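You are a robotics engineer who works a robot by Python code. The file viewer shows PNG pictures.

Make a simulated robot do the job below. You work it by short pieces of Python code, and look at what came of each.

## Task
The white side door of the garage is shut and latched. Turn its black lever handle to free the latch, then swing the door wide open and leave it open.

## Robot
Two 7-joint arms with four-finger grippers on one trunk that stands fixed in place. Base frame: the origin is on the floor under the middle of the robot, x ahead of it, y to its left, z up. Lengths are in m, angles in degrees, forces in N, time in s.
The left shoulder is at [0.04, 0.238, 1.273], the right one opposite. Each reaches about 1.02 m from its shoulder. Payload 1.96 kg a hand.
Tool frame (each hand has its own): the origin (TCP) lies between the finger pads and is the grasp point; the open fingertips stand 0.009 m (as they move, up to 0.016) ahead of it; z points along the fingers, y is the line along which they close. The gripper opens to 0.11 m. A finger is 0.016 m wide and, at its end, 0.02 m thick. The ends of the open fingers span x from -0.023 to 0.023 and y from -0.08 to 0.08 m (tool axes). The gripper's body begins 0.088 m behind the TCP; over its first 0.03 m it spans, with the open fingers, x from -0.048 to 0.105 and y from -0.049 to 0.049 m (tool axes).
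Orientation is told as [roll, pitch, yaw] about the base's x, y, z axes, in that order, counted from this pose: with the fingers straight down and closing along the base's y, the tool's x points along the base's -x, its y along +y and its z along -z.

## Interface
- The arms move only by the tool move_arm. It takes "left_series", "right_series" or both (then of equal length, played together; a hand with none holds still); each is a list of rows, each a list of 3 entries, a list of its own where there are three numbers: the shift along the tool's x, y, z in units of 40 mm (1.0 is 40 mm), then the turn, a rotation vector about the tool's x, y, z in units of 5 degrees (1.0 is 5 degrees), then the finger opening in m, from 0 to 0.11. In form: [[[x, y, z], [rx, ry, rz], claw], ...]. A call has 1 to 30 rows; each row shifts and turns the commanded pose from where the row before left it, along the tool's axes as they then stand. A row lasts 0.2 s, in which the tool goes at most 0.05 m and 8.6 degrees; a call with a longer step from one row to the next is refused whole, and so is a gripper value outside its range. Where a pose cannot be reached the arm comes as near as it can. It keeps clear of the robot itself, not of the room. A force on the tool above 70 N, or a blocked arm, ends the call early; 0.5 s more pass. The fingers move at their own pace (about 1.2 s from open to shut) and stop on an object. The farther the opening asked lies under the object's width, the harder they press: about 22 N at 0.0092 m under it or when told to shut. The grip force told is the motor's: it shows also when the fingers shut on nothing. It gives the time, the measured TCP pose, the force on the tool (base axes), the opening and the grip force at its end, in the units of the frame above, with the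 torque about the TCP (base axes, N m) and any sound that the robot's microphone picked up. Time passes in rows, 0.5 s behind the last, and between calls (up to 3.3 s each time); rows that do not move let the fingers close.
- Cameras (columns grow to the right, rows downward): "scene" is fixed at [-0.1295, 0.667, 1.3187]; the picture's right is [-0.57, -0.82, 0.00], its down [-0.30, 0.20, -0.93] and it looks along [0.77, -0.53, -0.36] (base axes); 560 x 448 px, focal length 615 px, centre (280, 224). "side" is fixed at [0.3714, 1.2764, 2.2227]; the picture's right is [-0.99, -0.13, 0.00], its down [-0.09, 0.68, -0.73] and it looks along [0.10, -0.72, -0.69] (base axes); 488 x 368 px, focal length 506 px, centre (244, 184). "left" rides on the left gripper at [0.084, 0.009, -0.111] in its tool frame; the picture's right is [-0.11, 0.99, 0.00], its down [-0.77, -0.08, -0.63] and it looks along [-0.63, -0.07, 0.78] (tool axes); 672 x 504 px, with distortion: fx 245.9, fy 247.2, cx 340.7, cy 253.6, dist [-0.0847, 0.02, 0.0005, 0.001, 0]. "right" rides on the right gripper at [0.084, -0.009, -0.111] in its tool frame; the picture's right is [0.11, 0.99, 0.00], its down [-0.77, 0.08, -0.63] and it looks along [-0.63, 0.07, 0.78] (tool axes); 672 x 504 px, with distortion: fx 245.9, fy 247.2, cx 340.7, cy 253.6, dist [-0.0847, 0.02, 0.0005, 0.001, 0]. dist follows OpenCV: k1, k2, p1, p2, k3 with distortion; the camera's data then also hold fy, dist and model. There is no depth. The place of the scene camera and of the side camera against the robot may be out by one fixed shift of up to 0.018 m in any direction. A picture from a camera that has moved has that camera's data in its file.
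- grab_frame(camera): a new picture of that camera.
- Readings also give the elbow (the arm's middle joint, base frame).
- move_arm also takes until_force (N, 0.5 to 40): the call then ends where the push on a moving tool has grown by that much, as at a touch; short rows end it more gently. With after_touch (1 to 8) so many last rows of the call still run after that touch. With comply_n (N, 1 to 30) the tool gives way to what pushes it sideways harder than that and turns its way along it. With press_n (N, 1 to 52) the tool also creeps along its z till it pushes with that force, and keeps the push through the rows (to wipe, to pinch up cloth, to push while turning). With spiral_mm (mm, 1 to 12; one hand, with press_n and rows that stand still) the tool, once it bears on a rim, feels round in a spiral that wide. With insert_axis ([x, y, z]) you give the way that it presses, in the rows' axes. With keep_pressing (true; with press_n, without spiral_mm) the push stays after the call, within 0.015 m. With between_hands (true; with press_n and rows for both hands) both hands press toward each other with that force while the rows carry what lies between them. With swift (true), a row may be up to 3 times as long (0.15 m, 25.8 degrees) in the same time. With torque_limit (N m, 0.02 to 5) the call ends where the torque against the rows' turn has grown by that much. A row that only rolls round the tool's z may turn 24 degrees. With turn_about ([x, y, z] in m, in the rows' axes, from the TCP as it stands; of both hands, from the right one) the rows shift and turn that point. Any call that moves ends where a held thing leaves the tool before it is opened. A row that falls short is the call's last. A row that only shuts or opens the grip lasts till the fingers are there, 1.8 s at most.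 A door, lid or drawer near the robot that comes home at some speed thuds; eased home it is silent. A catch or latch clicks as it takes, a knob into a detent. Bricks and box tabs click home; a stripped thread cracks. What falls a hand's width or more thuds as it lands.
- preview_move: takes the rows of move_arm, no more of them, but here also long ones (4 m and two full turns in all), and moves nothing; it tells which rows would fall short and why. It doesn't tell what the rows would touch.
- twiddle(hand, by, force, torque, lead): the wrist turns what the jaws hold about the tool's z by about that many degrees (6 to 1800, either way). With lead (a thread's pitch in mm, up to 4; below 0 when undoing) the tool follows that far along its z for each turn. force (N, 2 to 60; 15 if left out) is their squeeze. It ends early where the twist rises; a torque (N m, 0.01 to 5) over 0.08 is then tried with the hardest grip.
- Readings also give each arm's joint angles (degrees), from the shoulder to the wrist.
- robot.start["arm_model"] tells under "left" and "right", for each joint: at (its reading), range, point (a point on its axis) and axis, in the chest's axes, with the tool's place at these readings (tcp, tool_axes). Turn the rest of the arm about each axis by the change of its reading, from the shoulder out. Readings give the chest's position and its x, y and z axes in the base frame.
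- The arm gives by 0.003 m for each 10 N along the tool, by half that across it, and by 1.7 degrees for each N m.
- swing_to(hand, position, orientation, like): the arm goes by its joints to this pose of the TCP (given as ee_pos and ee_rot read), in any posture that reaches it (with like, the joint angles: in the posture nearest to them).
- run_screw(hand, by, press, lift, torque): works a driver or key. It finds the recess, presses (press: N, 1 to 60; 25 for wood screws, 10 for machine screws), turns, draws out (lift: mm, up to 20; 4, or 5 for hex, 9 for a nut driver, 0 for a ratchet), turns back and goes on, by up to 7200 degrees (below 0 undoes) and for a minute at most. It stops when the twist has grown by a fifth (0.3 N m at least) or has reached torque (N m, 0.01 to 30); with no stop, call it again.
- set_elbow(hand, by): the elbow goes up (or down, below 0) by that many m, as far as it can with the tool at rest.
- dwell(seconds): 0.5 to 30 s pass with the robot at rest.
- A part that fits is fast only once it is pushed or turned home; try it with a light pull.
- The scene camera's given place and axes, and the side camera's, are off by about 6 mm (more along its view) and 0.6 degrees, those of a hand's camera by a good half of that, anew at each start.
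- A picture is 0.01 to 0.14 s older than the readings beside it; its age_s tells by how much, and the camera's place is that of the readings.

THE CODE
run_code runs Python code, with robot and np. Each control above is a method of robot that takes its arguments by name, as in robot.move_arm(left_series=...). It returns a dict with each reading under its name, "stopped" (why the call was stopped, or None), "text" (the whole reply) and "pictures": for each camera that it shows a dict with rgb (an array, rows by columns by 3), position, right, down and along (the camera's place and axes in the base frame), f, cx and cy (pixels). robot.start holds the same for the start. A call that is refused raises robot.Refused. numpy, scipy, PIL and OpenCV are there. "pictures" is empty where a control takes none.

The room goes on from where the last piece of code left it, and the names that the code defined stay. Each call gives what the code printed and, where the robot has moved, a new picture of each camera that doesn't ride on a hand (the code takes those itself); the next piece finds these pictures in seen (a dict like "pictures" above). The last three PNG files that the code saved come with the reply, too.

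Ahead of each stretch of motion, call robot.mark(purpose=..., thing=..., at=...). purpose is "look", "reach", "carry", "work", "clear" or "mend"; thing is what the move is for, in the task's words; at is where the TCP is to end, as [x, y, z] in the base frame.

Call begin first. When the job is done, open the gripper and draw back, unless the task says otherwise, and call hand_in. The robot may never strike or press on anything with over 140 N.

Request:
begin()

```text
The code runs in /workdir/runs/start0.
clock: 0.0
left_ee_pos: [0.6311, 0.3786, 1.12]
left_ee_rot: [0.0, 0.0, 4.9]
left_force: [-0.6, 0.1, 0.2]
left_moment: [-0.02, 0.0, -0.03]
left_finger_gap: 0.11
left_grasp_force: 0.0
left_joint angles: [91.0, 50.9, -80.1, 88.8, 134.5, -125.4, 86.9]
left_elbow: [0.34, 0.5604, 1.2837]
right_ee_pos: [0.4282, -0.1229, 1.1119]
right_ee_rot: [0.1, 0.2, 4.6]
right_force: [0.6, -1.1, 0.4]
right_moment: [-0.01, 0.03, -0.01]
right_finger_gap: 0.1097
right_grasp_force: 0.1
right_joint angles: [90.6, 34.8, -78.8, 128.4, -124.5, 122.3, -132.6]
right_elbow: [0.424, -0.4623, 1.2859]
chest position: [0.0001, 0.0004, 1.2738]
chest axes: [[1.0, 0.0, 0.0], [0.0, 1.0, 0.0], [0.0, 0.0, 1.0]]
at 0 s; pictures: scene, side
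```

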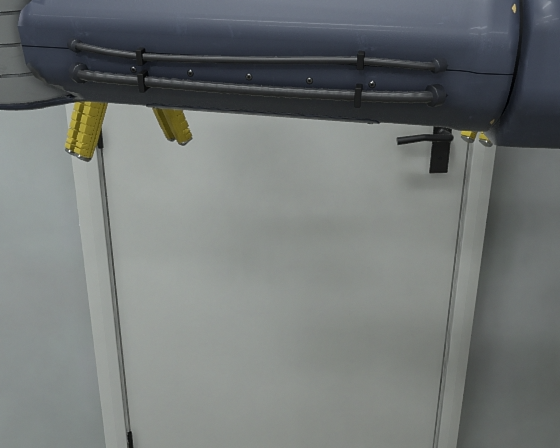

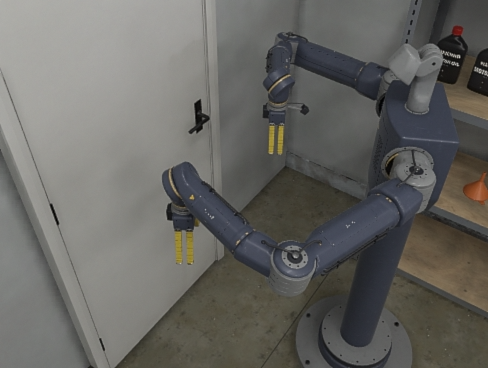

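```python
from PIL import Image
import cv2, json
print(robot.start.keys())
print(robot.start['arm_model'])
P={}
for c in ['scene','side','left','right']:
    r=robot.grab_frame(camera=c)
    p=r['pictures'][c]; P[c]=p
    print(c,{k:v for k,v in p.items() if k!='rgb'})
def sv(p,name,s=2,box=None):
    im=Image.fromarray(np.asarray(p['rgb']).astype(np.uint8))
    if box: im=im.crop(box)
    im=im.resize((int(im.width*s),int(im.height*s)),Image.BICUBIC); im.save(name)
sv(P['left'],'l.png',1.5);sv(P['right'],'r.png',1.5);sv(P['side'],'s.png',2.5)
```

```text
dict_keys(['stopped', 'text', 'clock', 'left_ee_pos', 'left_ee_rot', 'left_force', 'left_moment', 'left_finger_gap', 'left_grasp_force', 'left_joint angles', 'left_elbow', 'right_ee_pos', 'right_ee_rot', 'right_force', 'right_moment', 'right_finger_gap', 'right_grasp_force', 'right_joint angles', 'right_elbow', 'chest position', 'chest axes', 'pictures', 'arm_model'])
{'left': {'at': [90.97, 50.88, -80.07, 88.84, 134.48, -125.44, 86.93], 'range': [[-66.0, 170.0], [-23.0, 147.0], [-147.0, 147.0], [2.0, 144.0], [-164.0, 164.0], [-164.0, 164.0], [-172.0, 172.0]], 'point': [[0.04, 0.1611, 0.0], [0.04, 0.2383, 0.0], [0.1237, 0.3413, 0.0014], [0.3443, 0.5611, 0.0109], [0.4497, 0.5206, 0.0315], [0.6305, 0.3791, 0.0748], [0.6306, 0.3792, 0.0198]], 'axis': [[0.0, -1.0, 0.0], [-0.017, 0.0, 0.9999], [-0.6308, -0.7758, -0.0107], [0.1504, -0.1088, -0.9826], [-0.7739, 0.6056, -0.1855], [-0.8584, -0.1181, 0.4992], [-0.0012, 0.0, 1.0]], 'slides': [False, False, False, False, False, False, False], 'tcp': [0.6308, 0.3792, -0.153], 'tool_axes': [[-0.9965, -0.0832, -0.0012], [-0.0832, 0.9965, -0.0001], [0.0012, 0.0, -1.0]]}, 'right': {'at': [90.61, 34.82, -78.76, 128.44, -124.52, 122.29, -132.58], 'range': [[-66.0, 170.0], [-23.0, 147.0],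 [-147.0, 147.0], [2.0, 144.0], [-164.0, 164.0], [-164.0, 164.0], [-172.0, 172.0]], 'point': [[0.04, -0.1611, 0.0], [0.04, -0.2383, 0.0], [0.149, -0.3141, 0.0012], [0.4217, -0.4644, 0.0105], [0.4464, -0.3543, 0.0316], [0.4293, -0.1241, 0.067], [0.4292, -0.124, 0.012]], 'axis': [[0.0, -1.0, 0.0], [0.0106, 0.0, -0.9999], [0.8209, -0.5711, 0.0087], [-0.1217, -0.16, 0.9796], [-0.0733, 0.9857, 0.1519], [-0.6832, 0.5335, -0.4987], [-0.0012, 0.0013, -1.0]], 'slides': [False, False, False, False, False, False, False], 'tcp': [0.429, -0.1237, -0.1608], 'tool_axes': [[-0.9968, -0.0802, 0.0011], [-0.0802, 0.9968, 0.0014], [-0.0012, 0.0013, -1.0]]}}
scene {'position': array([-0.1295,  0.667 ,  1.3187]), 'right': array([-0.5653, -0.8249,  0.    ]), 'down': array([-0.2953,  0.2024, -0.9337]), 'along': array([ 0.7702, -0.5278, -0.358 ]), 'f': 615.4, 'cx': 280.0, 'cy': 224.0, 'age_s': 0.085}
side {'position': array([0.3714, 1.2764, 2.2227]), 'right': array([-0.9911, -0.1334,  0.    ]), 'down': array([-0.0917,  0.6811, -0.7265]), 'along': array([ 0.0969, -0.72  , -0.6872]), 'f': 505.5, 'cx': 244.0, 'cy': 184.0, 'age_s': 0.083}
left {'position': array([0.5464, 0.3814, 1.2307]), 'right': array([2.190e-02, 9.997e-01, 1.000e-04]), 'down': array([ 0.7765, -0.0171,  0.6299]), 'along': array([ 0.6298, -0.0137, -0.7767]), 'f': 245.9, 'cx': 340.7, 'cy': 253.6, 'fy': 247.2, 'dist': array([-0.0847,  0.02  ,  0.0005,  0.001 ,  0.    ]), 'model': 'radial', 'age_s': 0.084}
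right {'position': array([ 0.3471, -0.1392,  1.2239]), 'right': array([-0.1862,  0.9825,  0.0015]), 'down': array([0.7638, 0.1438, 0.6292]), 'along': array([ 0.6179,  0.1183, -0.7773]), 'f': 245.9, 'cx': 340.7, 'cy': 253.6, 'fy': 247.2, 'dist': array([-0.0847,  0.02  ,  0.0005,  0.001 ,  0.    ]), 'model': 'radial', 'age_s': 0.104}
at 0 s; pictures: l.png, r.png, s.png
```

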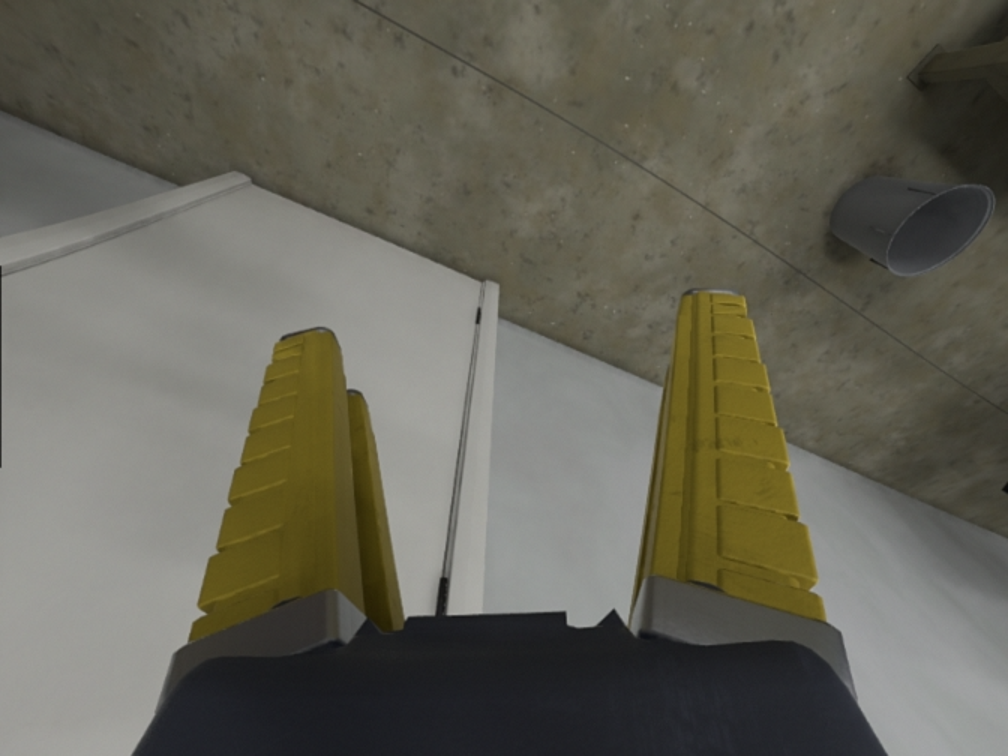

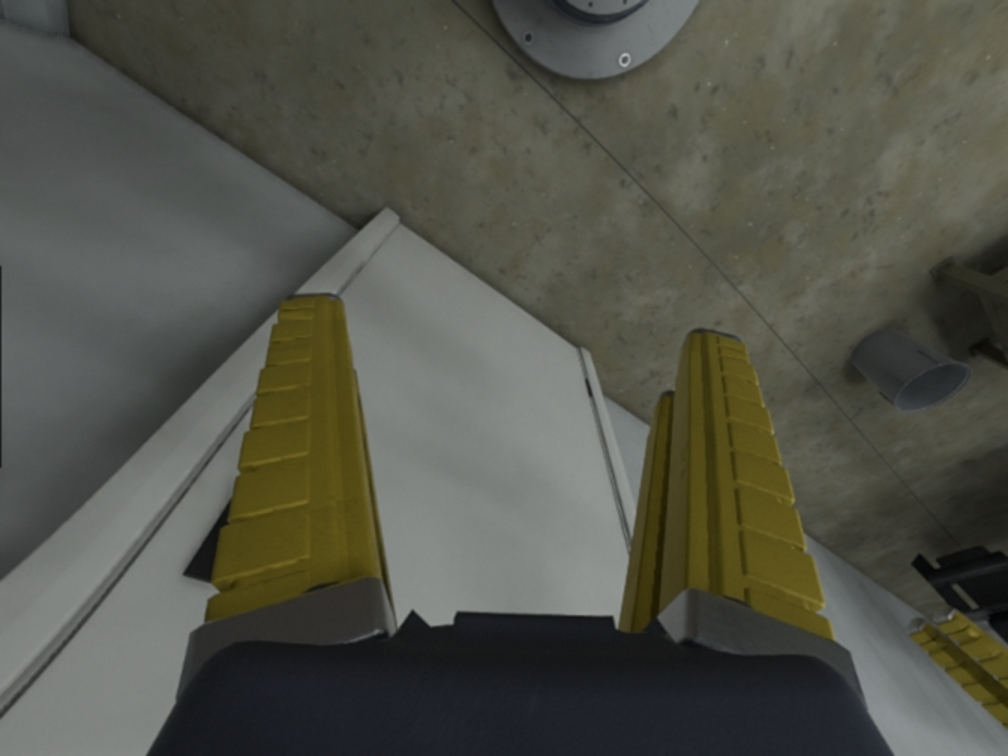

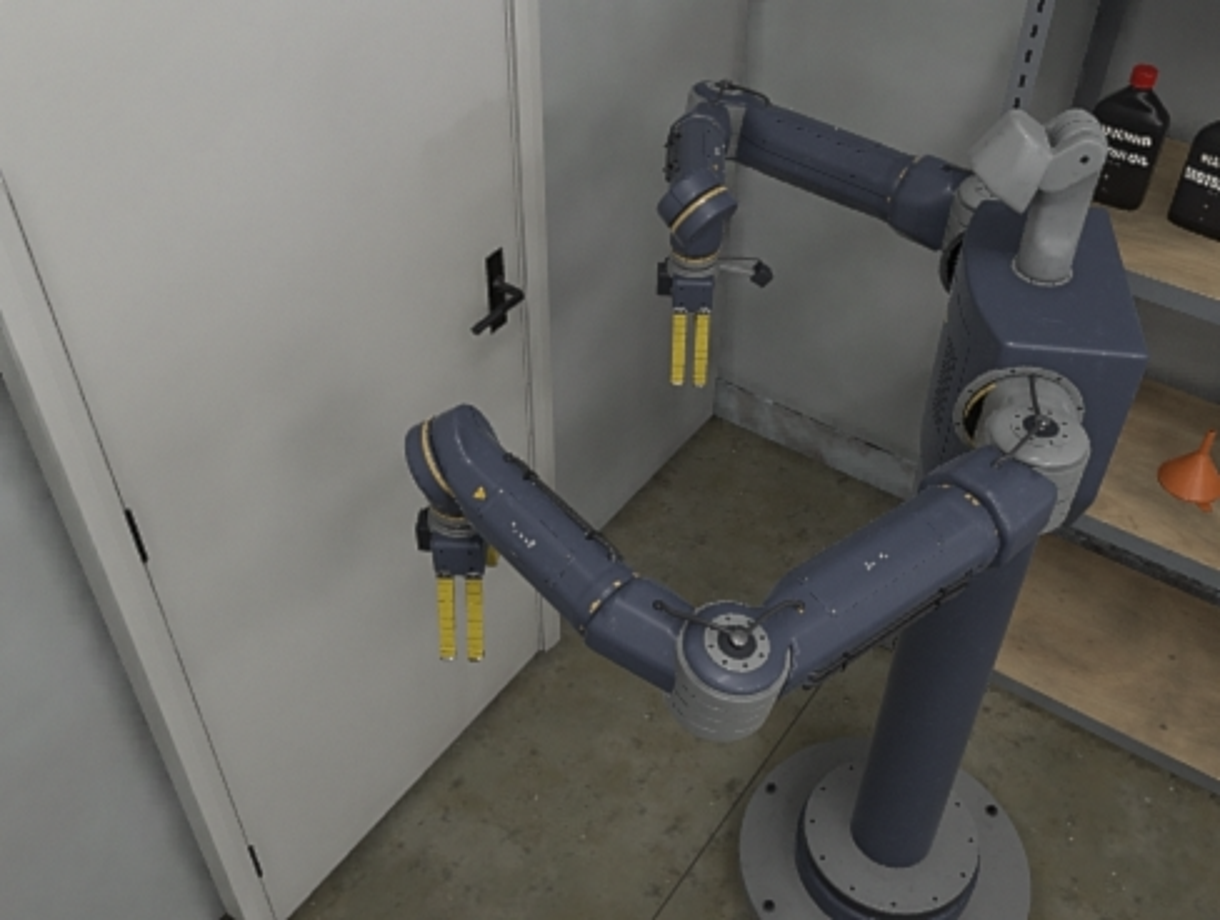

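```python
def avg(c,n=6):
    ps=[robot.grab_frame(camera=c)['pictures'][c] for i in range(n)]
    p=dict(ps[-1]); p['rgb']=np.mean([q['rgb'].astype(float) for q in ps],0); return p
for c in P: P[c]=avg(c)
def crop(p,name,box,s=8,gam=1.0,step=10):
    from PIL import ImageDraw
    a=np.asarray(p['rgb']).astype(float); a=255*(a/255)**gam
    im=Image.fromarray(a.astype(np.uint8)).crop(box)
    im=im.resize((int(im.width*s),int(im.height*s)),Image.BICUBIC)
    d=ImageDraw.Draw(im)
    for x in range((box[0]//step+1)*step,box[2],step):
        X=(x-box[0]+.5)*s; d.line([X,0,X,8],fill='red'); d.text((X+2,8),str(x),fill='red')
    for y in range((box[1]//step+1)*step,box[3],step):
        Y=(y-box[1]+.5)*s; d.line([0,Y,8,Y],fill='red'); d.text((10,Y-5),str(y),fill='red')
    im.save(name)
crop(P['scene'],'a.png',(385,110,505,190),8,0.7)
crop(P['side'],'b.png',(170,85,235,150),12,0.7)
crop(P['scene'],'c.png',(0,0,560,448),2,1,50)
```

```text
at 0 s; pictures: a.png, b.png, c.png
```

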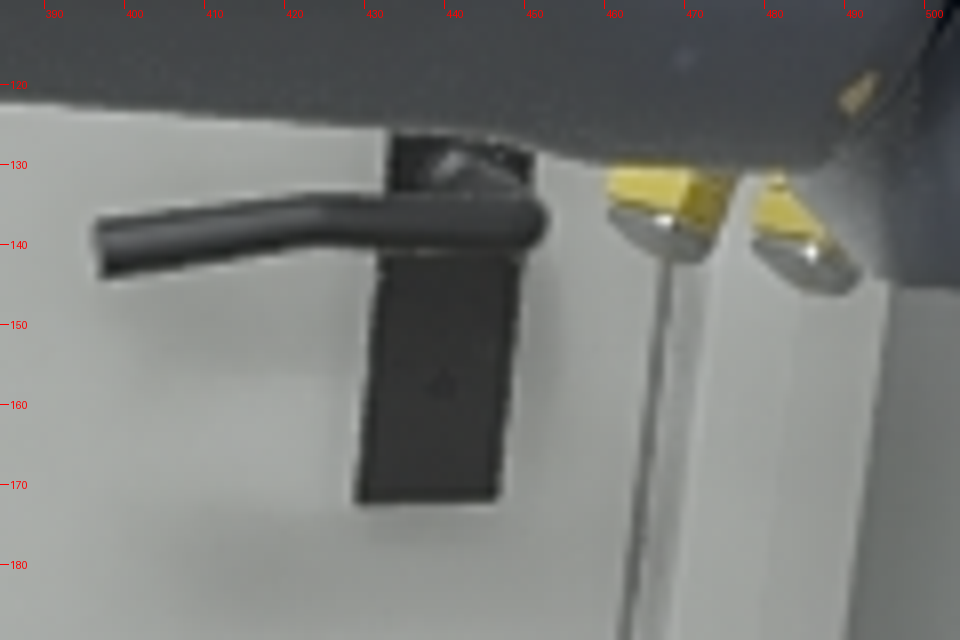

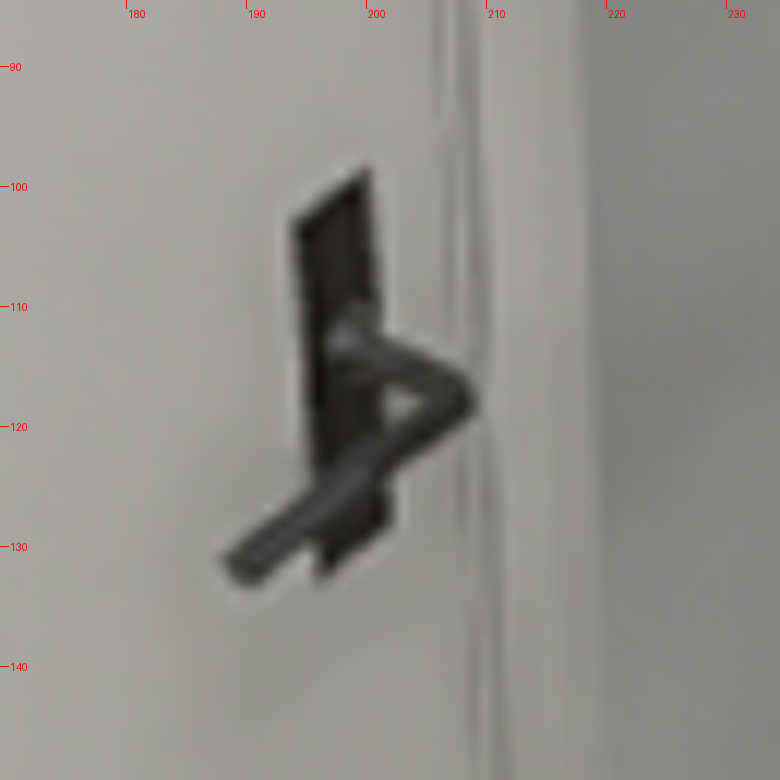

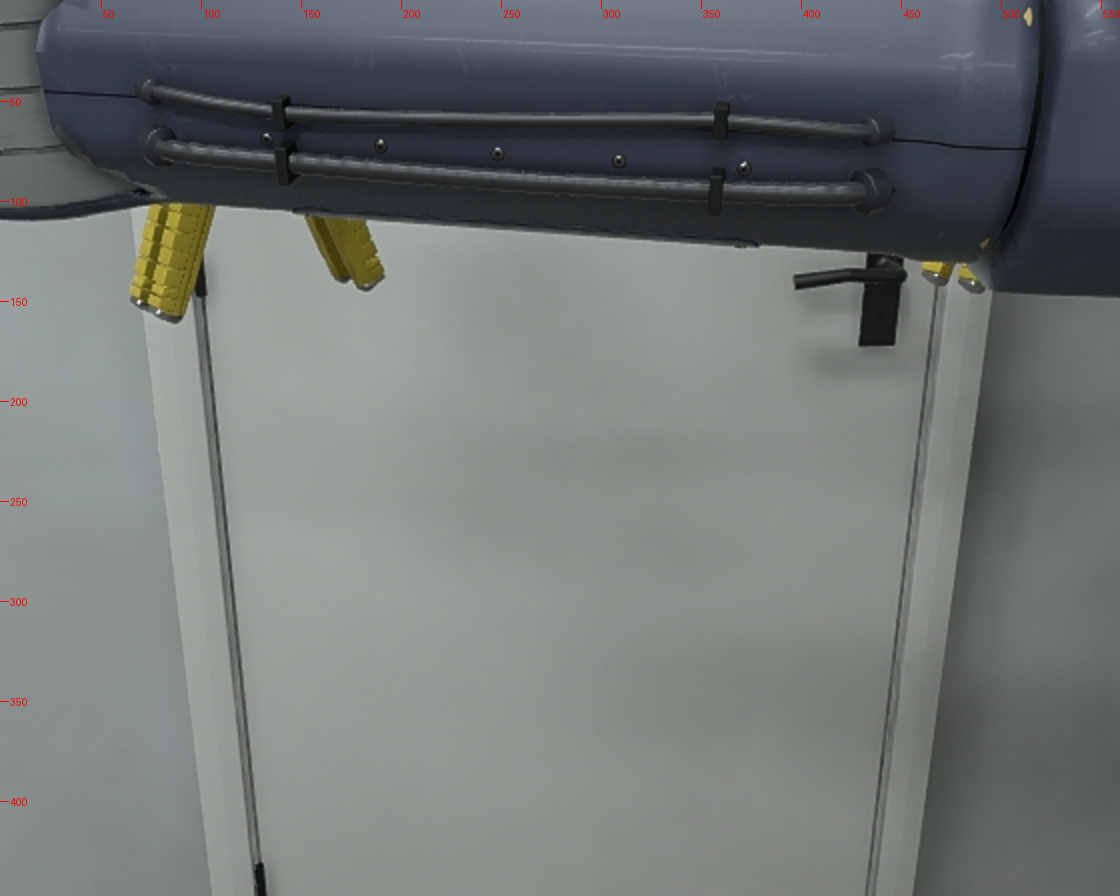

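```python
def ray(p,u,v):
    if 'dist' in p:
        K=np.array([[p['f'],0,p['cx']],[0,p['fy'],p['cy']],[0,0,1]])
        x,y=cv2.undistortPointsIter(np.array([[[u,v]]],float),K,np.array(p['dist'],float),None,None,(3,100,1e-9))[0,0]
    else: x=(u-p['cx'])/p['f']; y=(v-p['cy'])/p['f']
    d=p['along']+x*p['right']+y*p['down']; return np.array(p['position']),d/np.linalg.norm(d)
def proj(p,X):
    d=np.array(X)-p['position']; c=np.array([d@p['right'],d@p['down'],d@p['along']])
    if 'dist' in p:
        K=np.array([[p['f'],0,p['cx']],[0,p['fy'],p['cy']],[0,0,1]])
        return cv2.projectPoints(c[None],np.zeros(3),np.zeros(3),K,np.array(p['dist'],float))[0][0,0]
    return np.array([p['cx']+p['f']*c[0]/c[2],p['cy']+p['f']*c[1]/c[2]])
def tri(*rs):
    A=np.zeros((3,3));b=np.zeros(3)
    for o,d in rs:
        M=np.eye(3)-np.outer(d,d);A+=M;b+=M@o
    X=np.linalg.solve(A,b)
    return X,[round(float(np.linalg.norm(np.cross(X-o,d))),4) for o,d in rs]
def onz(r,z=0): o,d=r; return o+d*(z-o[2])/d[2]
np.set_printoptions(precision=4,suppress=True)
S,D,L,R_=P['scene'],P['side'],P['left'],P['right']
print('tip',tri(ray(S,396.5,140.5),ray(D,189.3,132.3)))
print('corner',tri(ray(S,449,137.3),ray(D,207,117.7)))
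print('bend',tri(ray(S,424,137),ray(D,198.5,124.8)))
print('root',tri(ray(S,442,131),ray(D,198,112.8)))
print('plate bl',tri(ray(S,428.7,172.5),ray(D,196,133.4)))
print('plate br',tri(ray(S,446.7,172),ray(D,202.4,128.3)))
print('hinge mid bottom',tri(ray(S,100.5,147.5),ray(D,57.5,224.3)))
print('hinge low top',tri(ray(S,129.5,431.5),ray(D,100,338.5),ray(L,319.3,205+10)))
for n,r in [('L latch floor',ray(L,167,122)),('L hinge floor',ray(L,321,187)),('R latch',ray(R_,267,148)),('R hinge',ray(R_,386,232.5)),('D latch',ray(D,215,260)),('D hinge',ray(D,115,367))]: print(n,onz(r))
print('bucket',onz(ray(L,570,147)),onz(ray(R_,583,236)), tri(ray(L,627,153),ray(R_,621,257)))
print('leg',onz(ray(L,615,45)))
crop(D,'a.png',(0,170,140,368),5,0.8)
crop(L,'b.png',(270,170,370,430),4,0.8)
crop(S,'c.png',(70,100,170,448),3,0.8,20)
```

```text
tip (array([ 0.7918, -0.2601,  1.0133]), [0.0047, 0.0047])
corner (array([ 0.7397, -0.3624,  1.016 ]), [0.006, 0.006])
bend (array([ 0.7634, -0.3097,  1.0183]), [0.0071, 0.0071])
root (array([ 0.7815, -0.3868,  1.019 ]), [0.0061, 0.0061])
plate bl (array([ 0.7934, -0.3703,  0.9239]), [0.0052, 0.0052])
plate br (array([ 0.7736, -0.4081,  0.9239]), [0.0049, 0.0049])
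hinge mid bottom (array([1.114 , 0.2689, 1.008 ]), [0.0019, 0.0019])
hinge low top (array([1.1076, 0.2723, 0.2866]), [0.0024, 0.0112, 0.0133])
L latch floor [ 0.7334 -0.4404  0.    ]
L hinge floor [1.0883 0.2648 0.    ]
R latch [ 0.7432 -0.4257  0.    ]
R hinge [1.1102 0.2843 0.    ]
D latch [ 0.762  -0.4259  0.    ]
D hinge [1.112  0.2486 0.    ]
bucket [0.8805 1.5291 0.    ] [0.8855 1.5605 0.    ] (array([0.834 , 1.5202, 0.2751]), [0.0074, 0.0074])
leg [0.49   1.4867 0.    ]
at 0 s; pictures: a.png, b.png, c.png
```

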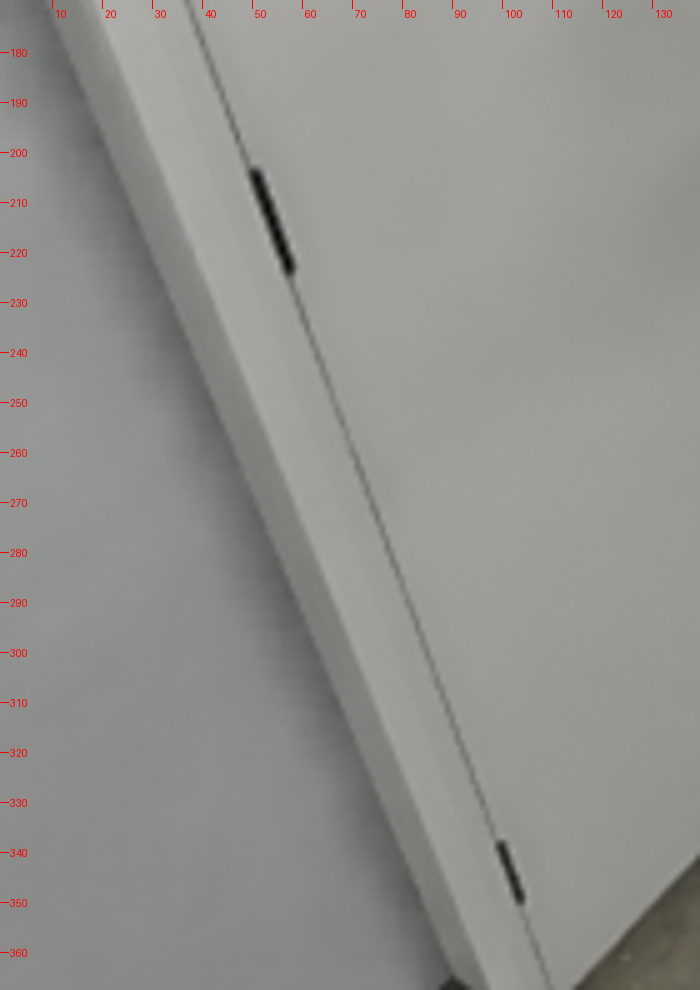

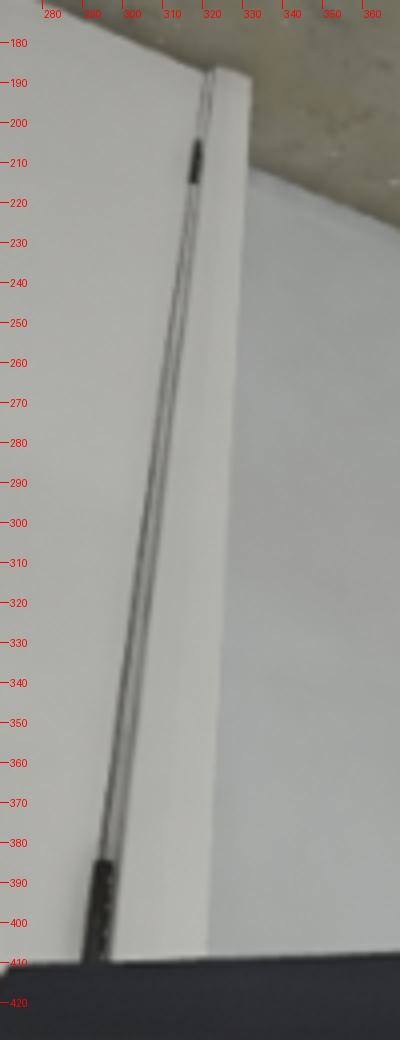

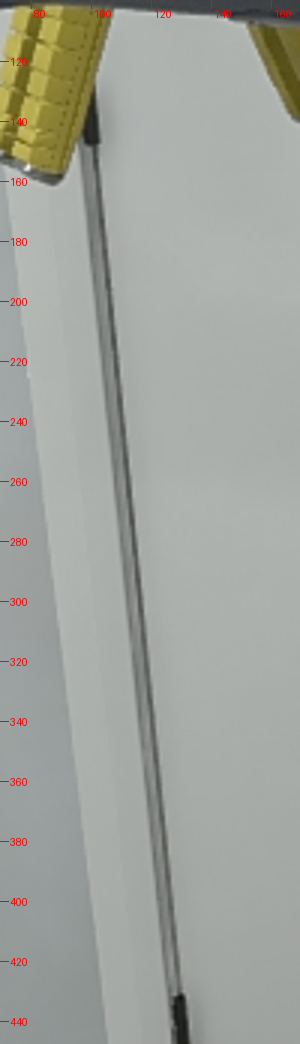

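```python
from scipy.spatial.transform import Rotation as Rot, Slerp
from scipy.optimize import least_squares
AM=robot.start['arm_model']; CH=np.array(robot.start['chest position'])
R0=np.diag([-1.,1,-1])
def rpy2R(r): return Rot.from_euler('xyz',r,degrees=True).as_matrix()@R0
def R2rpy(R): return Rot.from_matrix(R@R0).as_euler('xyz',degrees=True)
def fk(h,q):
    m=AM[h]; R=np.eye(3); t=np.zeros(3); pts=[]
    for i in range(7):
        p=np.array(m['point'][i]); a=np.array(m['axis'][i]); a/=np.linalg.norm(a)
        pts.append(R@p+t+CH)
        Ri=Rot.from_rotvec(a*np.radians(q[i]-m['at'][i])).as_matrix()
        t=t+R@(p-Ri@p); R=R@Ri
    return R@np.array(m['tcp'])+t+CH, R@np.array(m['tool_axes']).T, np.array(pts)
def ik(h,p,R,q0,ez=None,w=0.0002):
    rg=np.array(AM[h]['range'])
    def f(q):
        pp,RR,pts=fk(h,q)
        r=[pp-p,0.3*Rot.from_matrix(RR@R.T).as_rotvec(),w*np.radians(q-q0)*10]
        if ez is not None: r.append([0.05*(pts[3][2]-ez)])
        return np.concatenate(r)
    s=least_squares(f,np.clip(q0,rg[:,0]+1e-3,rg[:,1]-1e-3),bounds=(rg[:,0],rg[:,1]))
    return s.x,np.linalg.norm(s.fun[:6])
H=np.array([1.111,0.270,0]); Z=np.array([0,0,1.])
u0=np.array([0.7835-1.111,-0.389-0.27,0]);u0/=np.linalg.norm(u0); n0=np.array([u0[1],-u0[0],0])
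print(u0,n0)
piv=np.array([0.7397,-0.3624,1.016])
def grasp_pose(pitch,al=0,th=0,s=0.075,sign=1):
    p=np.radians(pitch); z=-n0*np.cos(p)-Z*np.sin(p); x=sign*u0; y=np.cross(z,x); R=np.c_[x,y,z]
    g=piv-u0*s
    Ra=Rot.from_rotvec(n0*np.radians(al)).as_matrix()
    g=piv+Ra@(g-piv);R=Ra@R
    Rt=Rot.from_rotvec(-Z*np.radians(th)).as_matrix()
    return H+Rt@(g-H),Rt@R
def door_clear(pts,th):
    Rt=Rot.from_rotvec(-Z*np.radians(th)).as_matrix();u=Rt@u0;n=Rt@n0
    out=[]
    for a,b in [(1,3),(3,4),(4,5)]:
        X=pts[a]+np.linspace(0,1,30)[:,None]*(pts[b]-pts[a])-H
        A=X@u;B=X@n
        out.append(np.hypot(np.maximum(A-0.8,0),np.maximum(np.maximum(B,-0.045-B),0)).min())
    return np.array(out)
qs=np.array(robot.start['left_joint angles'])
print(fk('left',qs)[1],rpy2R(robot.start['left_ee_rot']))
for pitch in (30,45,55):
    print('pitch',pitch)
    q=qs.copy(); p1,R1=grasp_pose(pitch); p0,Rs,_=fk('left',qs)
    sl=Slerp([0,1],Rot.from_matrix([Rs,R1]))
    for t in np.linspace(0,1,10): q,e=ik('left',p0+(p1-p0)*t,sl(t).as_matrix(),q,1.25)
    for al,th in [(0,0),(20,0),(45,0),(45,6),(0,10),(0,25),(0,40),(0,55),(0,70),(0,80),(0,85),(0,88)]:
        p,R=grasp_pose(pitch,al,th); q,e=ik('left',p,R,q,1.25); pts=fk('left',q)[2]
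        print(al,th,p.round(3),q.round(0),round(e,4),pts[3].round(2),door_clear(pts,th).round(3))
```

```text
[-0.445  -0.8955  0.    ] [-0.8955  0.445   0.    ]
[[-0.9964 -0.084   0.0011]
 [-0.084   0.9964 -0.0006]
 [-0.0011 -0.0007 -1.    ]] [[-0.9963 -0.0854  0.    ]
 [-0.0854  0.9963  0.    ]
 [ 0.      0.     -1.    ]]
pitch 30
0 0 [ 0.773 -0.295  1.016] [ 75. -14. -90.  56.  38. -56. 172.] 0.0005 [0.45 0.1  1.17] [0.518 0.417 0.248]
20 0 [ 0.771 -0.299  0.99 ] [ 68. -11. -79.  55.  34. -44. 172.] 0.0007 [0.44 0.12 1.12] [0.536 0.432 0.248]
45 0 [ 0.763 -0.315  0.963] [ 61. -11. -73.  51.  35. -24. 172.] 0.0009 [0.42 0.12 1.08] [0.553 0.446 0.247]
45 6 [ 0.704 -0.275  0.963] [ 57.  -1. -73.  71.  38. -31. 172.] 0.0011 [0.42 0.2  1.04] [0.55  0.442 0.248]
0 10 [ 0.68  -0.228  1.016] [ 71.   3. -86.  89.  37. -66. 172.] 0.0006 [0.46 0.23 1.13] [0.5   0.403 0.248]
0 25 [ 0.566 -0.099  1.016] [ 76.  25. -97. 119.  34. -56. 172.] 0.0005 [0.44 0.4  1.17] [0.518 0.417 0.248]
0 40 [0.489 0.054 1.016] [  88.   49. -114.  131.   25.  -24.  156.] 0.0 [0.35 0.55 1.25] [0.443 0.458 0.248]
0 55 [0.454 0.223 1.016] [ 104.   69. -132.  122.  -32.   28.  172.] 0.0002 [0.22 0.64 1.29] [0.291 0.433 0.248]
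0 70 [0.464 0.394 1.016] [  91.   76. -114.   95.  -50.   81.  142.] 0.0 [0.18 0.66 1.26] [0.226 0.302 0.248]
0 80 [0.496 0.505 1.016] [  88.   68. -112.   65.  -65.  117.  111.] 0.0 [0.23 0.64 1.25] [0.16  0.171 0.181]
0 85 [0.518 0.557 1.016] [  88.   58. -123.   42.  -77.  143.   81.] 0.0001 [0.3  0.6  1.25] [0.075 0.068 0.104]
0 88 [0.534 0.588 1.016] [  89.   49. -147.   26.  -78.  164.   49.] 0.0123 [0.34 0.56 1.24] [0.019 0.    0.052]
pitch 45
0 0 [ 0.773 -0.295  1.016] [  88.  -20. -108.   44.   78.  -51.  159.] 0.0 [0.45 0.06 1.25] [0.502 0.396 0.212]
20 0 [ 0.771 -0.299  0.99 ] [  88.  -16. -115.   45.   89.  -30.  157.] 0.0 [0.46 0.09 1.24] [0.505 0.398 0.212]
45 0 [ 0.763 -0.315  0.963] [  81.  -14. -114.   41.  140.  -13.  110.] 0.0003 [0.45 0.1  1.19] [0.513 0.405 0.212]
45 6 [ 0.704 -0.275  0.963] [  87.   -5. -121.   64.  141.   -2.  106.] 0.0001 [0.48 0.17 1.24] [0.483 0.382 0.212]
0 10 [ 0.68  -0.228  1.016] [  87.   -1. -101.   82.   64.  -61.  172.] 0.0001 [0.48 0.2  1.25] [0.464 0.367 0.212]
0 25 [ 0.566 -0.099  1.016] [  88.   21. -103.  115.   58.  -59.  168.] 0.0 [0.47 0.36 1.25] [0.476 0.377 0.212]
0 40 [0.489 0.054 1.016] [  88.   46. -105.  131.   66.  -44.  134.] 0.0 [0.37 0.53 1.25] [0.44  0.428 0.212]
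0 55 [0.454 0.223 1.016] [ 83.  70. -98. 126. 119. -47.  63.] 0.0001 [0.22 0.64 1.25] [0.292 0.42  0.212]
0 70 [0.464 0.394 1.016] [ 80.  78. -93. 102. 155. -81.  28.] 0.0 [0.16 0.66 1.25] [0.231 0.293 0.212]
0 80 [0.496 0.505 1.016] [  52.   69.  -49.   77.  164. -124.   35.] 0.0029 [0.19 0.64 1.18] [0.192 0.178 0.171]
0 85 [0.518 0.557 1.016] [  55.   65.  -49.   65.  164. -136.   32.] 0.0263 [0.22 0.63 1.17] [0.157 0.115 0.112]
0 88 [0.534 0.588 1.016] [  60.   62.  -51.   55.  164. -143.   29.] 0.0382 [0.25 0.62 1.18] [0.125 0.074 0.073]
pitch 55
0 0 [ 0.773 -0.295  1.016] [ 84. -23. -91.  33.  83. -65. 144.] 0.0074 [0.43 0.04 1.23] [0.504 0.392 0.19 ]
20 0 [ 0.771 -0.299  0.99 ] [  85.  -20. -106.   30.  114.  -45.  131.] 0.0001 [0.44 0.06 1.23] [0.504 0.391 0.182]
45 0 [ 0.763 -0.315  0.963] [  79.  -20. -114.   22.  164.  -38.   97.] 0.0004 [0.44 0.06 1.19] [0.51  0.398 0.182]
45 6 [ 0.704 -0.275  0.963] [  87.   -7. -119.   55.  164.  -22.   93.] 0.0001 [0.47 0.16 1.23] [0.477 0.371 0.182]
0 10 [ 0.68  -0.228  1.016] [  89.   -4. -100.   75.   81.  -66.  162.] 0.0001 [0.48 0.18 1.26] [0.453 0.351 0.182]
0 25 [ 0.566 -0.099  1.016] [ 88.  18. -98. 111.  76. -68. 160.] 0.0 [0.47 0.34 1.25] [0.457 0.354 0.182]
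0 40 [0.489 0.054 1.016] [ 87.  42. -99. 129.  82. -59. 133.] 0.0 [0.39 0.51 1.25] [0.436 0.398 0.182]
0 55 [0.454 0.223 1.016] [ 84.  67. -95. 128. 112. -59.  79.] 0.0 [0.24 0.63 1.25] [0.289 0.399 0.182]
0 70 [0.464 0.394 1.016] [ 80.  77. -89. 107. 143. -84.  39.] 0.0 [0.17 0.66 1.25] [0.23  0.281 0.182]
0 80 [0.496 0.505 1.016] [  81.   74.  -89.   84.  157. -106.   24.] 0.0 [0.19 0.66 1.25] [0.197 0.177 0.164]
0 85 [0.518 0.557 1.016] [  83.   69.  -91.   68.  162. -118.   17.] 0.0 [0.23 0.64 1.25] [0.16  0.117 0.114]
0 88 [0.534 0.588 1.016] [  77.   65.  -79.   57.  164. -132.   18.] 0.0003 [0.25 0.62 1.23] [0.127 0.076 0.075]
at 0 s; pictures: none, as the robot has not moved
```

```python
def rows_from(p0,R0_,poses,claws):
    rows=[];p=np.array(p0);R=R0_
    if np.isscalar(claws): claws=[claws]*len(poses)
    for (p1,R1),c in zip(poses,claws):
        rows.append([(R.T@(p1-p)/0.04).tolist(),(np.degrees(Rot.from_matrix(R.T@R1).as_rotvec())/5).tolist(),float(c)])
        p,R=p1,R1
    return rows
st=robot.start
def cur(h): return np.array(st[h+'_ee_pos']),rpy2R(st[h+'_ee_rot'])
pl,Rl=cur('left');pr,Rr=cur('right')
for pitch in (45,50,55):
    g,Rg=grasp_pose(pitch,s=0.08)
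    poses=[(pl,Rl),(g-0.1*Rg[:,2],Rg)]+[grasp_pose(pitch,a,t,0.08) for a,t in [(0,0),(22,0),(45,0),(45,5),(0,8),(0,20),(0,30),(0,40),(0,50),(0,60),(0,70),(0,80),(0,85),(0,88)]]
    rp=[(np.array([0.24,-0.33,1.06]),Rr)]*len(poses)
    r=robot.preview_move(left_series=rows_from(pl,Rl,poses,0.05),right_series=rows_from(pr,Rr,rp,0.11))
    print(pitch,r.keys(),r['text'])
```

```text
45 dict_keys(['stopped', 'text', 'left hand would fall short', 'right hand would fall short', 'pictures']) left hand would fall short: row 14, 15, 16 (row 14: joint 5 at its end (1 is at the shoulder); short by 0.004 m and 0.0 degrees; another posture of the arm reaches the last pose)
right hand would fall short: row 1, 2, 3, 4, 5, 6, 7, 8, 9, 10, 11, 12, 13, 14, 15, 16 (row 1: joint 4 at its end (1 is at the shoulder); short by 0.171 m and 0.0 degrees; no clear posture reaches the last pose from here; it does with the tool turned by [-2.0, 30.0, 0.0] degrees about the base axes)
50 dict_keys(['stopped', 'text', 'left hand would fall short', 'right hand would fall short', 'pictures']) left hand would fall short: row 15, 16 (row 15: joint 5 at its end (1 is at the shoulder); short by 0.018 m and 2.0 degrees; another posture of the arm reaches the last pose)
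right hand would fall short: row 1, 2, 3, 4, 5, 6, 7, 8, 9, 10, 11, 12, 13, 14, 15, 16 (row 1: joint 4 at its end (1 is at the shoulder); short by 0.171 m and 0.0 degrees; no clear posture reaches the last pose from here; it does with the tool turned by [-2.0, 30.0, 0.0] degrees about the base axes)
55 dict_keys(['stopped', 'text', 'left hand would fall short', 'right hand would fall short', 'pictures']) left hand would fall short: row 3 (row 3: joint 2 at its end (1 is at the shoulder); short by 0.007 m and 0.0 degrees; another posture of the arm reaches the last pose)
right hand would fall short: row 1, 2, 3, 4, 5, 6, 7, 8, 9, 10, 11, 12, 13, 14, 15, 16 (row 1: joint 4 at its end (1 is at the shoulder); short by 0.171 m and 0.0 degrees; no clear posture reaches the last pose from here; it does with the tool turned by [-2.0, 30.0, 0.0] degrees about the base axes)
at 0 s; pictures: scene, side
```

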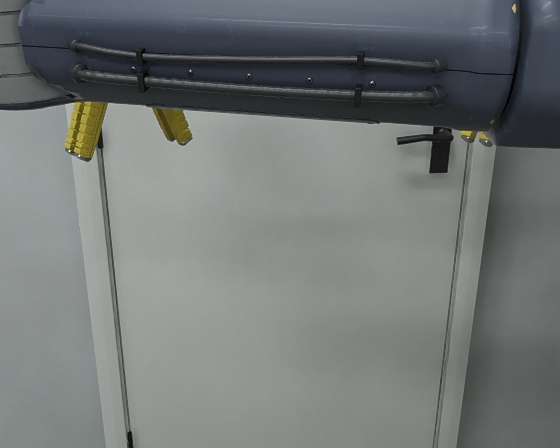

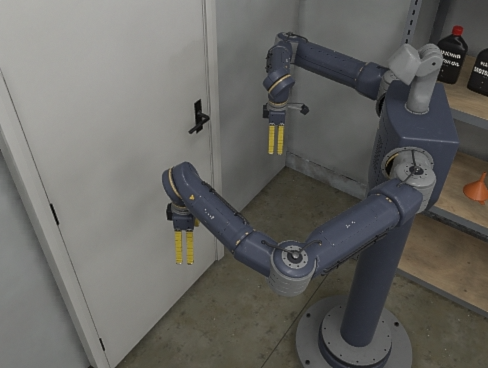

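```python
print('corner',onz(ray(D,286,167)),'back wall',onz(ray(D,360,212)))
for z in (0.05,0.15): print('shelf low front',z,onz(ray(D,398,272),z),onz(ray(D,487,311),z))
for z in (0.5,0.7): print('shelf mid front',z,onz(ray(D,430,210),z),onz(ray(D,487,232),z))
for z in (1.0,1.2): print('shelf top front',z,onz(ray(D,452,110),z),onz(ray(D,487,120),z))
print('post',onz(ray(D,408,40),1.2))
def ease(n,k=4):
    v=np.ones(n); 
    for i in range(min(k,n//2)): v[i]=v[-1-i]=(i+0.7)/(k+0.7)
    return np.cumsum(v)/v.sum()
SR=np.array([0.04,-0.238,0])
def rpose(t,a=-42):
    Rt=Rot.from_rotvec(Z*np.radians(a*t)).as_matrix(); return SR+Rt@(pr-SR),Rt@Rr
print(rpose(1)[0])
for pitch in (51,52,53):
    g,Rg=grasp_pose(pitch,s=0.075); pre=g-0.10*Rg[:,2]
    sl=Slerp([0,1],Rot.from_matrix([Rl,Rg]))
    poses=[(pl+(pre-pl)*t,sl(t).as_matrix()) for t in (0.25,0.5,0.75,1)]
    seq=[(0,0),(22,0),(45,0),(45,4),(0,8),(0,20),(0,30),(0,40),(0,50),(0,60),(0,70),(0,76),(0,80),(0,82),(0,84),(0,86)]
    poses+=[grasp_pose(pitch,a,t,0.075) for a,t in seq]
    rp=[rpose(t) for t in (0.3,0.6,0.9,1)]+[rpose(1)]*len(seq)
    r=robot.preview_move(left_series=rows_from(pl,Rl,poses,0.05),right_series=rows_from(pr,Rr,rp,0.11))
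    print(pitch,len(poses),r['text'])
```

```text
corner [ 0.4305 -1.2522  0.    ] back wall [-0.043  -0.9018  0.    ]
shelf low front 0.05 [-0.2187 -0.4381  0.05  ] [-0.6343 -0.255   0.05  ]
shelf low front 0.15 [-0.1916 -0.3592  0.15  ] [-0.588  -0.1845  0.15  ]
shelf mid front 0.5 [-0.2765 -0.4689  0.5   ] [-0.5131 -0.3626  0.5   ]
shelf mid front 0.7 [-0.2013 -0.2662  0.7   ] [-0.4104 -0.1723  0.7   ]
shelf top front 1.0 [-0.2548 -0.5646  1.    ] [-0.3844 -0.5115  1.    ]
shelf top front 1.2 [-0.1524 -0.2635  1.2   ] [-0.2608 -0.219   1.2   ]
post [-0.0514 -0.7622  1.2   ]
[ 0.4055 -0.4122  1.1119]
51 20 left hand would fall short: row 20 (row 20: joint 5 at its end (1 is at the shoulder); short by 0.016 m and 1.0 degrees; another posture of the arm reaches the last pose)
52 20 every row is in reach
53 20 every row is in reach
at 0 s; pictures: scene, side
```

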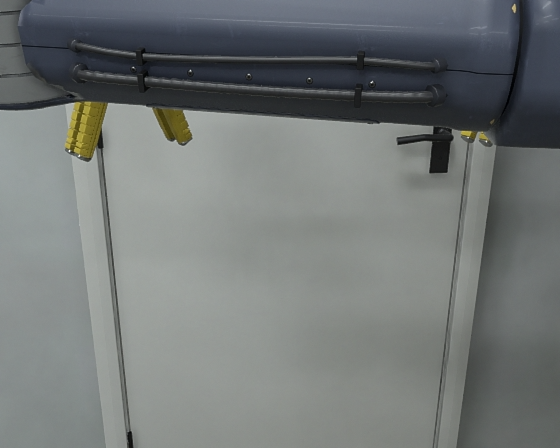

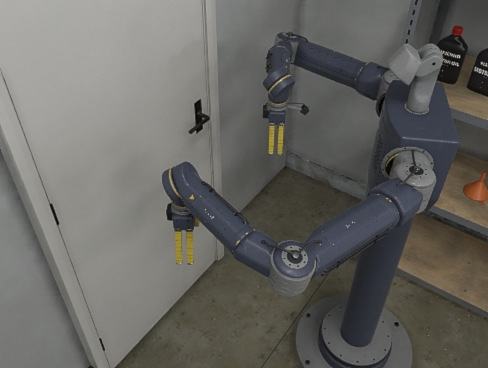

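```python
def onpl(r,p,n): o,d=r; return o+d*((p-o)@n)/(d@n)
root=np.array([0.7835,-0.389,0])
for px in [(467.5,145),(462.7,188),(450,300),(434,440)]:
    X=onpl(ray(S,*px),root-0.004*n0,n0); print(X,np.linalg.norm((X-H)[:2]))
X=onpl(ray(D,206.8,100),root-0.004*n0,n0); print(X,np.linalg.norm((X-H)[:2]))
crop(D,'a.png',(260,0,488,368),3,0.7,20)
crop(R_,'b.png',(0,0,480,160),2,0.7,20)
```

```text
[ 0.7557 -0.4538  0.9872] 0.806329924848175
[ 0.7558 -0.4538  0.8853] 0.8062967448543987
[ 0.756  -0.4533  0.593 ] 0.8056815312909812
[ 0.7566 -0.4521  0.1615] 0.8044112461613844
[ 0.7589 -0.4475  1.0367] 0.799240300591294
at 0 s; pictures: a.png, b.png
```

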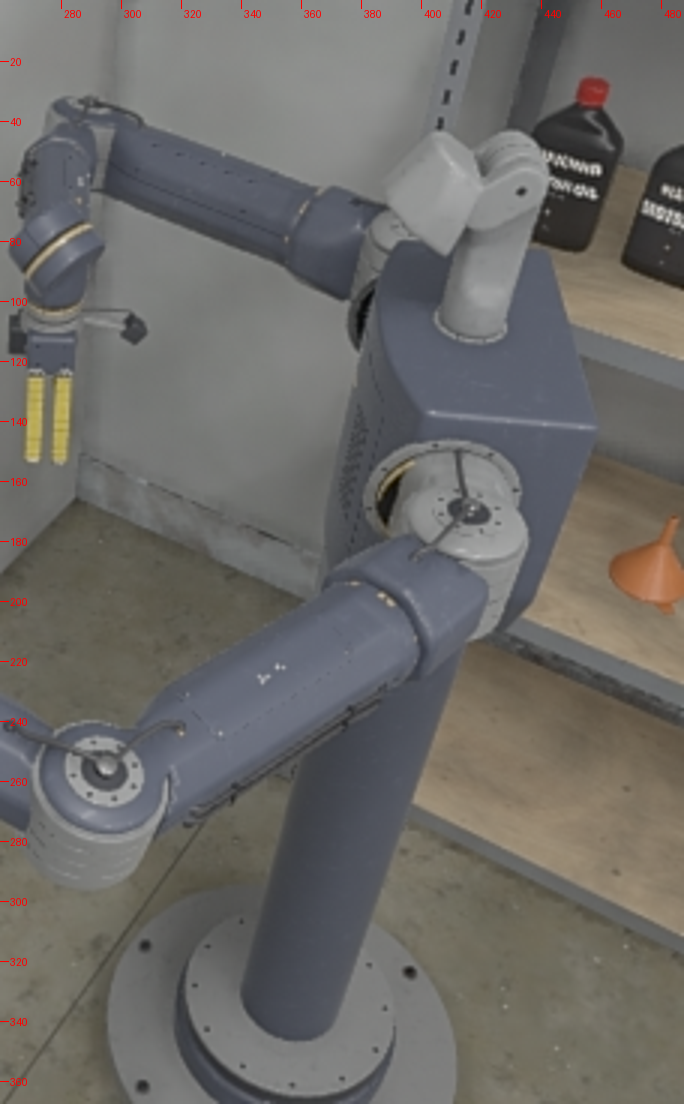

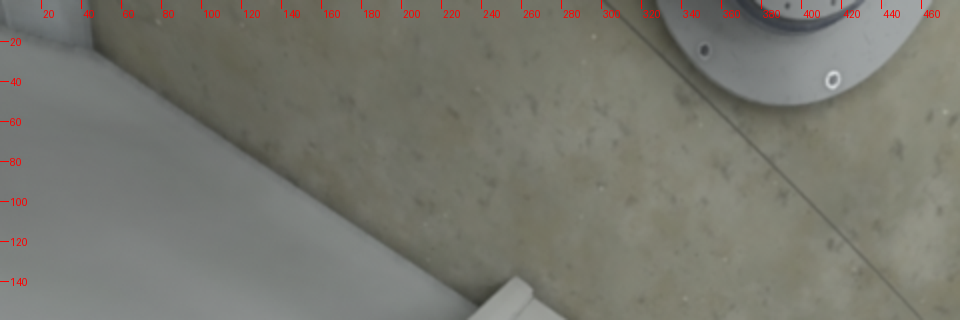

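```python
PITCH=52
g,Rg=grasp_pose(PITCH,s=0.075); pre=g-0.11*Rg[:,2]
N=22; ts=ease(N,5)
sl=Slerp([0,1],Rot.from_matrix([Rl,Rg]))
mid=np.array([0.63,-0.10,1.15])
poses=[((1-t)**2*pl+2*t*(1-t)*mid+t*t*pre,sl(min(t,1)).as_matrix()) for t in np.linspace(0,1,400)]
arc=np.r_[0,np.cumsum([np.linalg.norm(poses[i+1][0]-poses[i][0]) for i in range(399)])];arc/=arc[-1]
poses=[(poses[min(399,np.searchsorted(arc,t))][0],sl(min(t,1)).as_matrix()) for t in ts]
prt=np.array([0.43,-0.36,1.11]);Rrt=rpy2R([0,0,-12]); sr=Slerp([0,1],Rot.from_matrix([Rr,Rrt]))
tr=np.r_[ease(11,3),np.ones(N-11)]
rp=[(pr+(prt-pr)*t,sr(min(t,1)).as_matrix()) for t in tr]
lrows=rows_from(pl,Rl,poses,list(0.11+(0.04-0.11)*np.clip(ts*1.3,0,1))); rrows=rows_from(pr,Rr,rp,0.11)
print(max(np.linalg.norm(r[0]) for r in lrows)*.04,max(np.linalg.norm(r[1]) for r in lrows)*5)
pv=robot.preview_move(left_series=lrows,right_series=rrows);print(pv['text'])
if 'every row' in pv['text']:
    robot.mark(purpose='reach',thing='black lever handle',at=pre.tolist())
    st=robot.move_arm(left_series=lrows,right_series=rrows); print(st['text'])
    cmd=(pre,Rg)
    L1=avg('left');R1=avg('right');S1=avg('scene');D1=avg('side')
    crop(L1,'a.png',(0,0,672,504),1.7,0.8,50);crop(R1,'b.png',(0,0,672,504),1.7,0.8,50)
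```

```text
0.04009129939861163 4.121050407061595
every row is in reach
clock: 4.9
left_ee_pos: [0.7098, -0.2655, 1.1022]
left_ee_rot: [-38.0, 0.2, 63.4]
left_force: [-0.6, -0.2, -0.2]
left_moment: [0.0, -0.01, 0.0]
left_finger_gap: 0.0412
left_grasp_force: 3.5
left_joint angles: [87.1, -11.0, -83.7, 65.0, 79.1, -83.5, 167.1]
left_elbow: [0.4675, 0.1223, 1.2528]
right_ee_pos: [0.431, -0.3601, 1.1109]
right_ee_rot: [0.3, -0.1, -11.9]
right_force: [-0.2, -1.4, -0.3]
right_moment: [-0.01, -0.03, 0.01]
right_finger_gap: 0.1097
right_grasp_force: 0.1
right_joint angles: [92.4, 68.6, -81.4, 127.8, -124.0, 120.9, -149.8]
right_elbow: [0.2312, -0.6381, 1.2867]
left joints allow a turn about the tool's z of: [340.0, 0.0]
right joints allow a turn about the tool's z of: [350.0, -20.0]
chest position: [0.0001, 0.0005, 1.2738]
chest axes: [[1.0, 0.0, 0.0], [0.0, 1.0, -0.0001], [0.0, 0.0001, 1.0]]
at 5 s; pictures: scene, side, a.png, b.png
```

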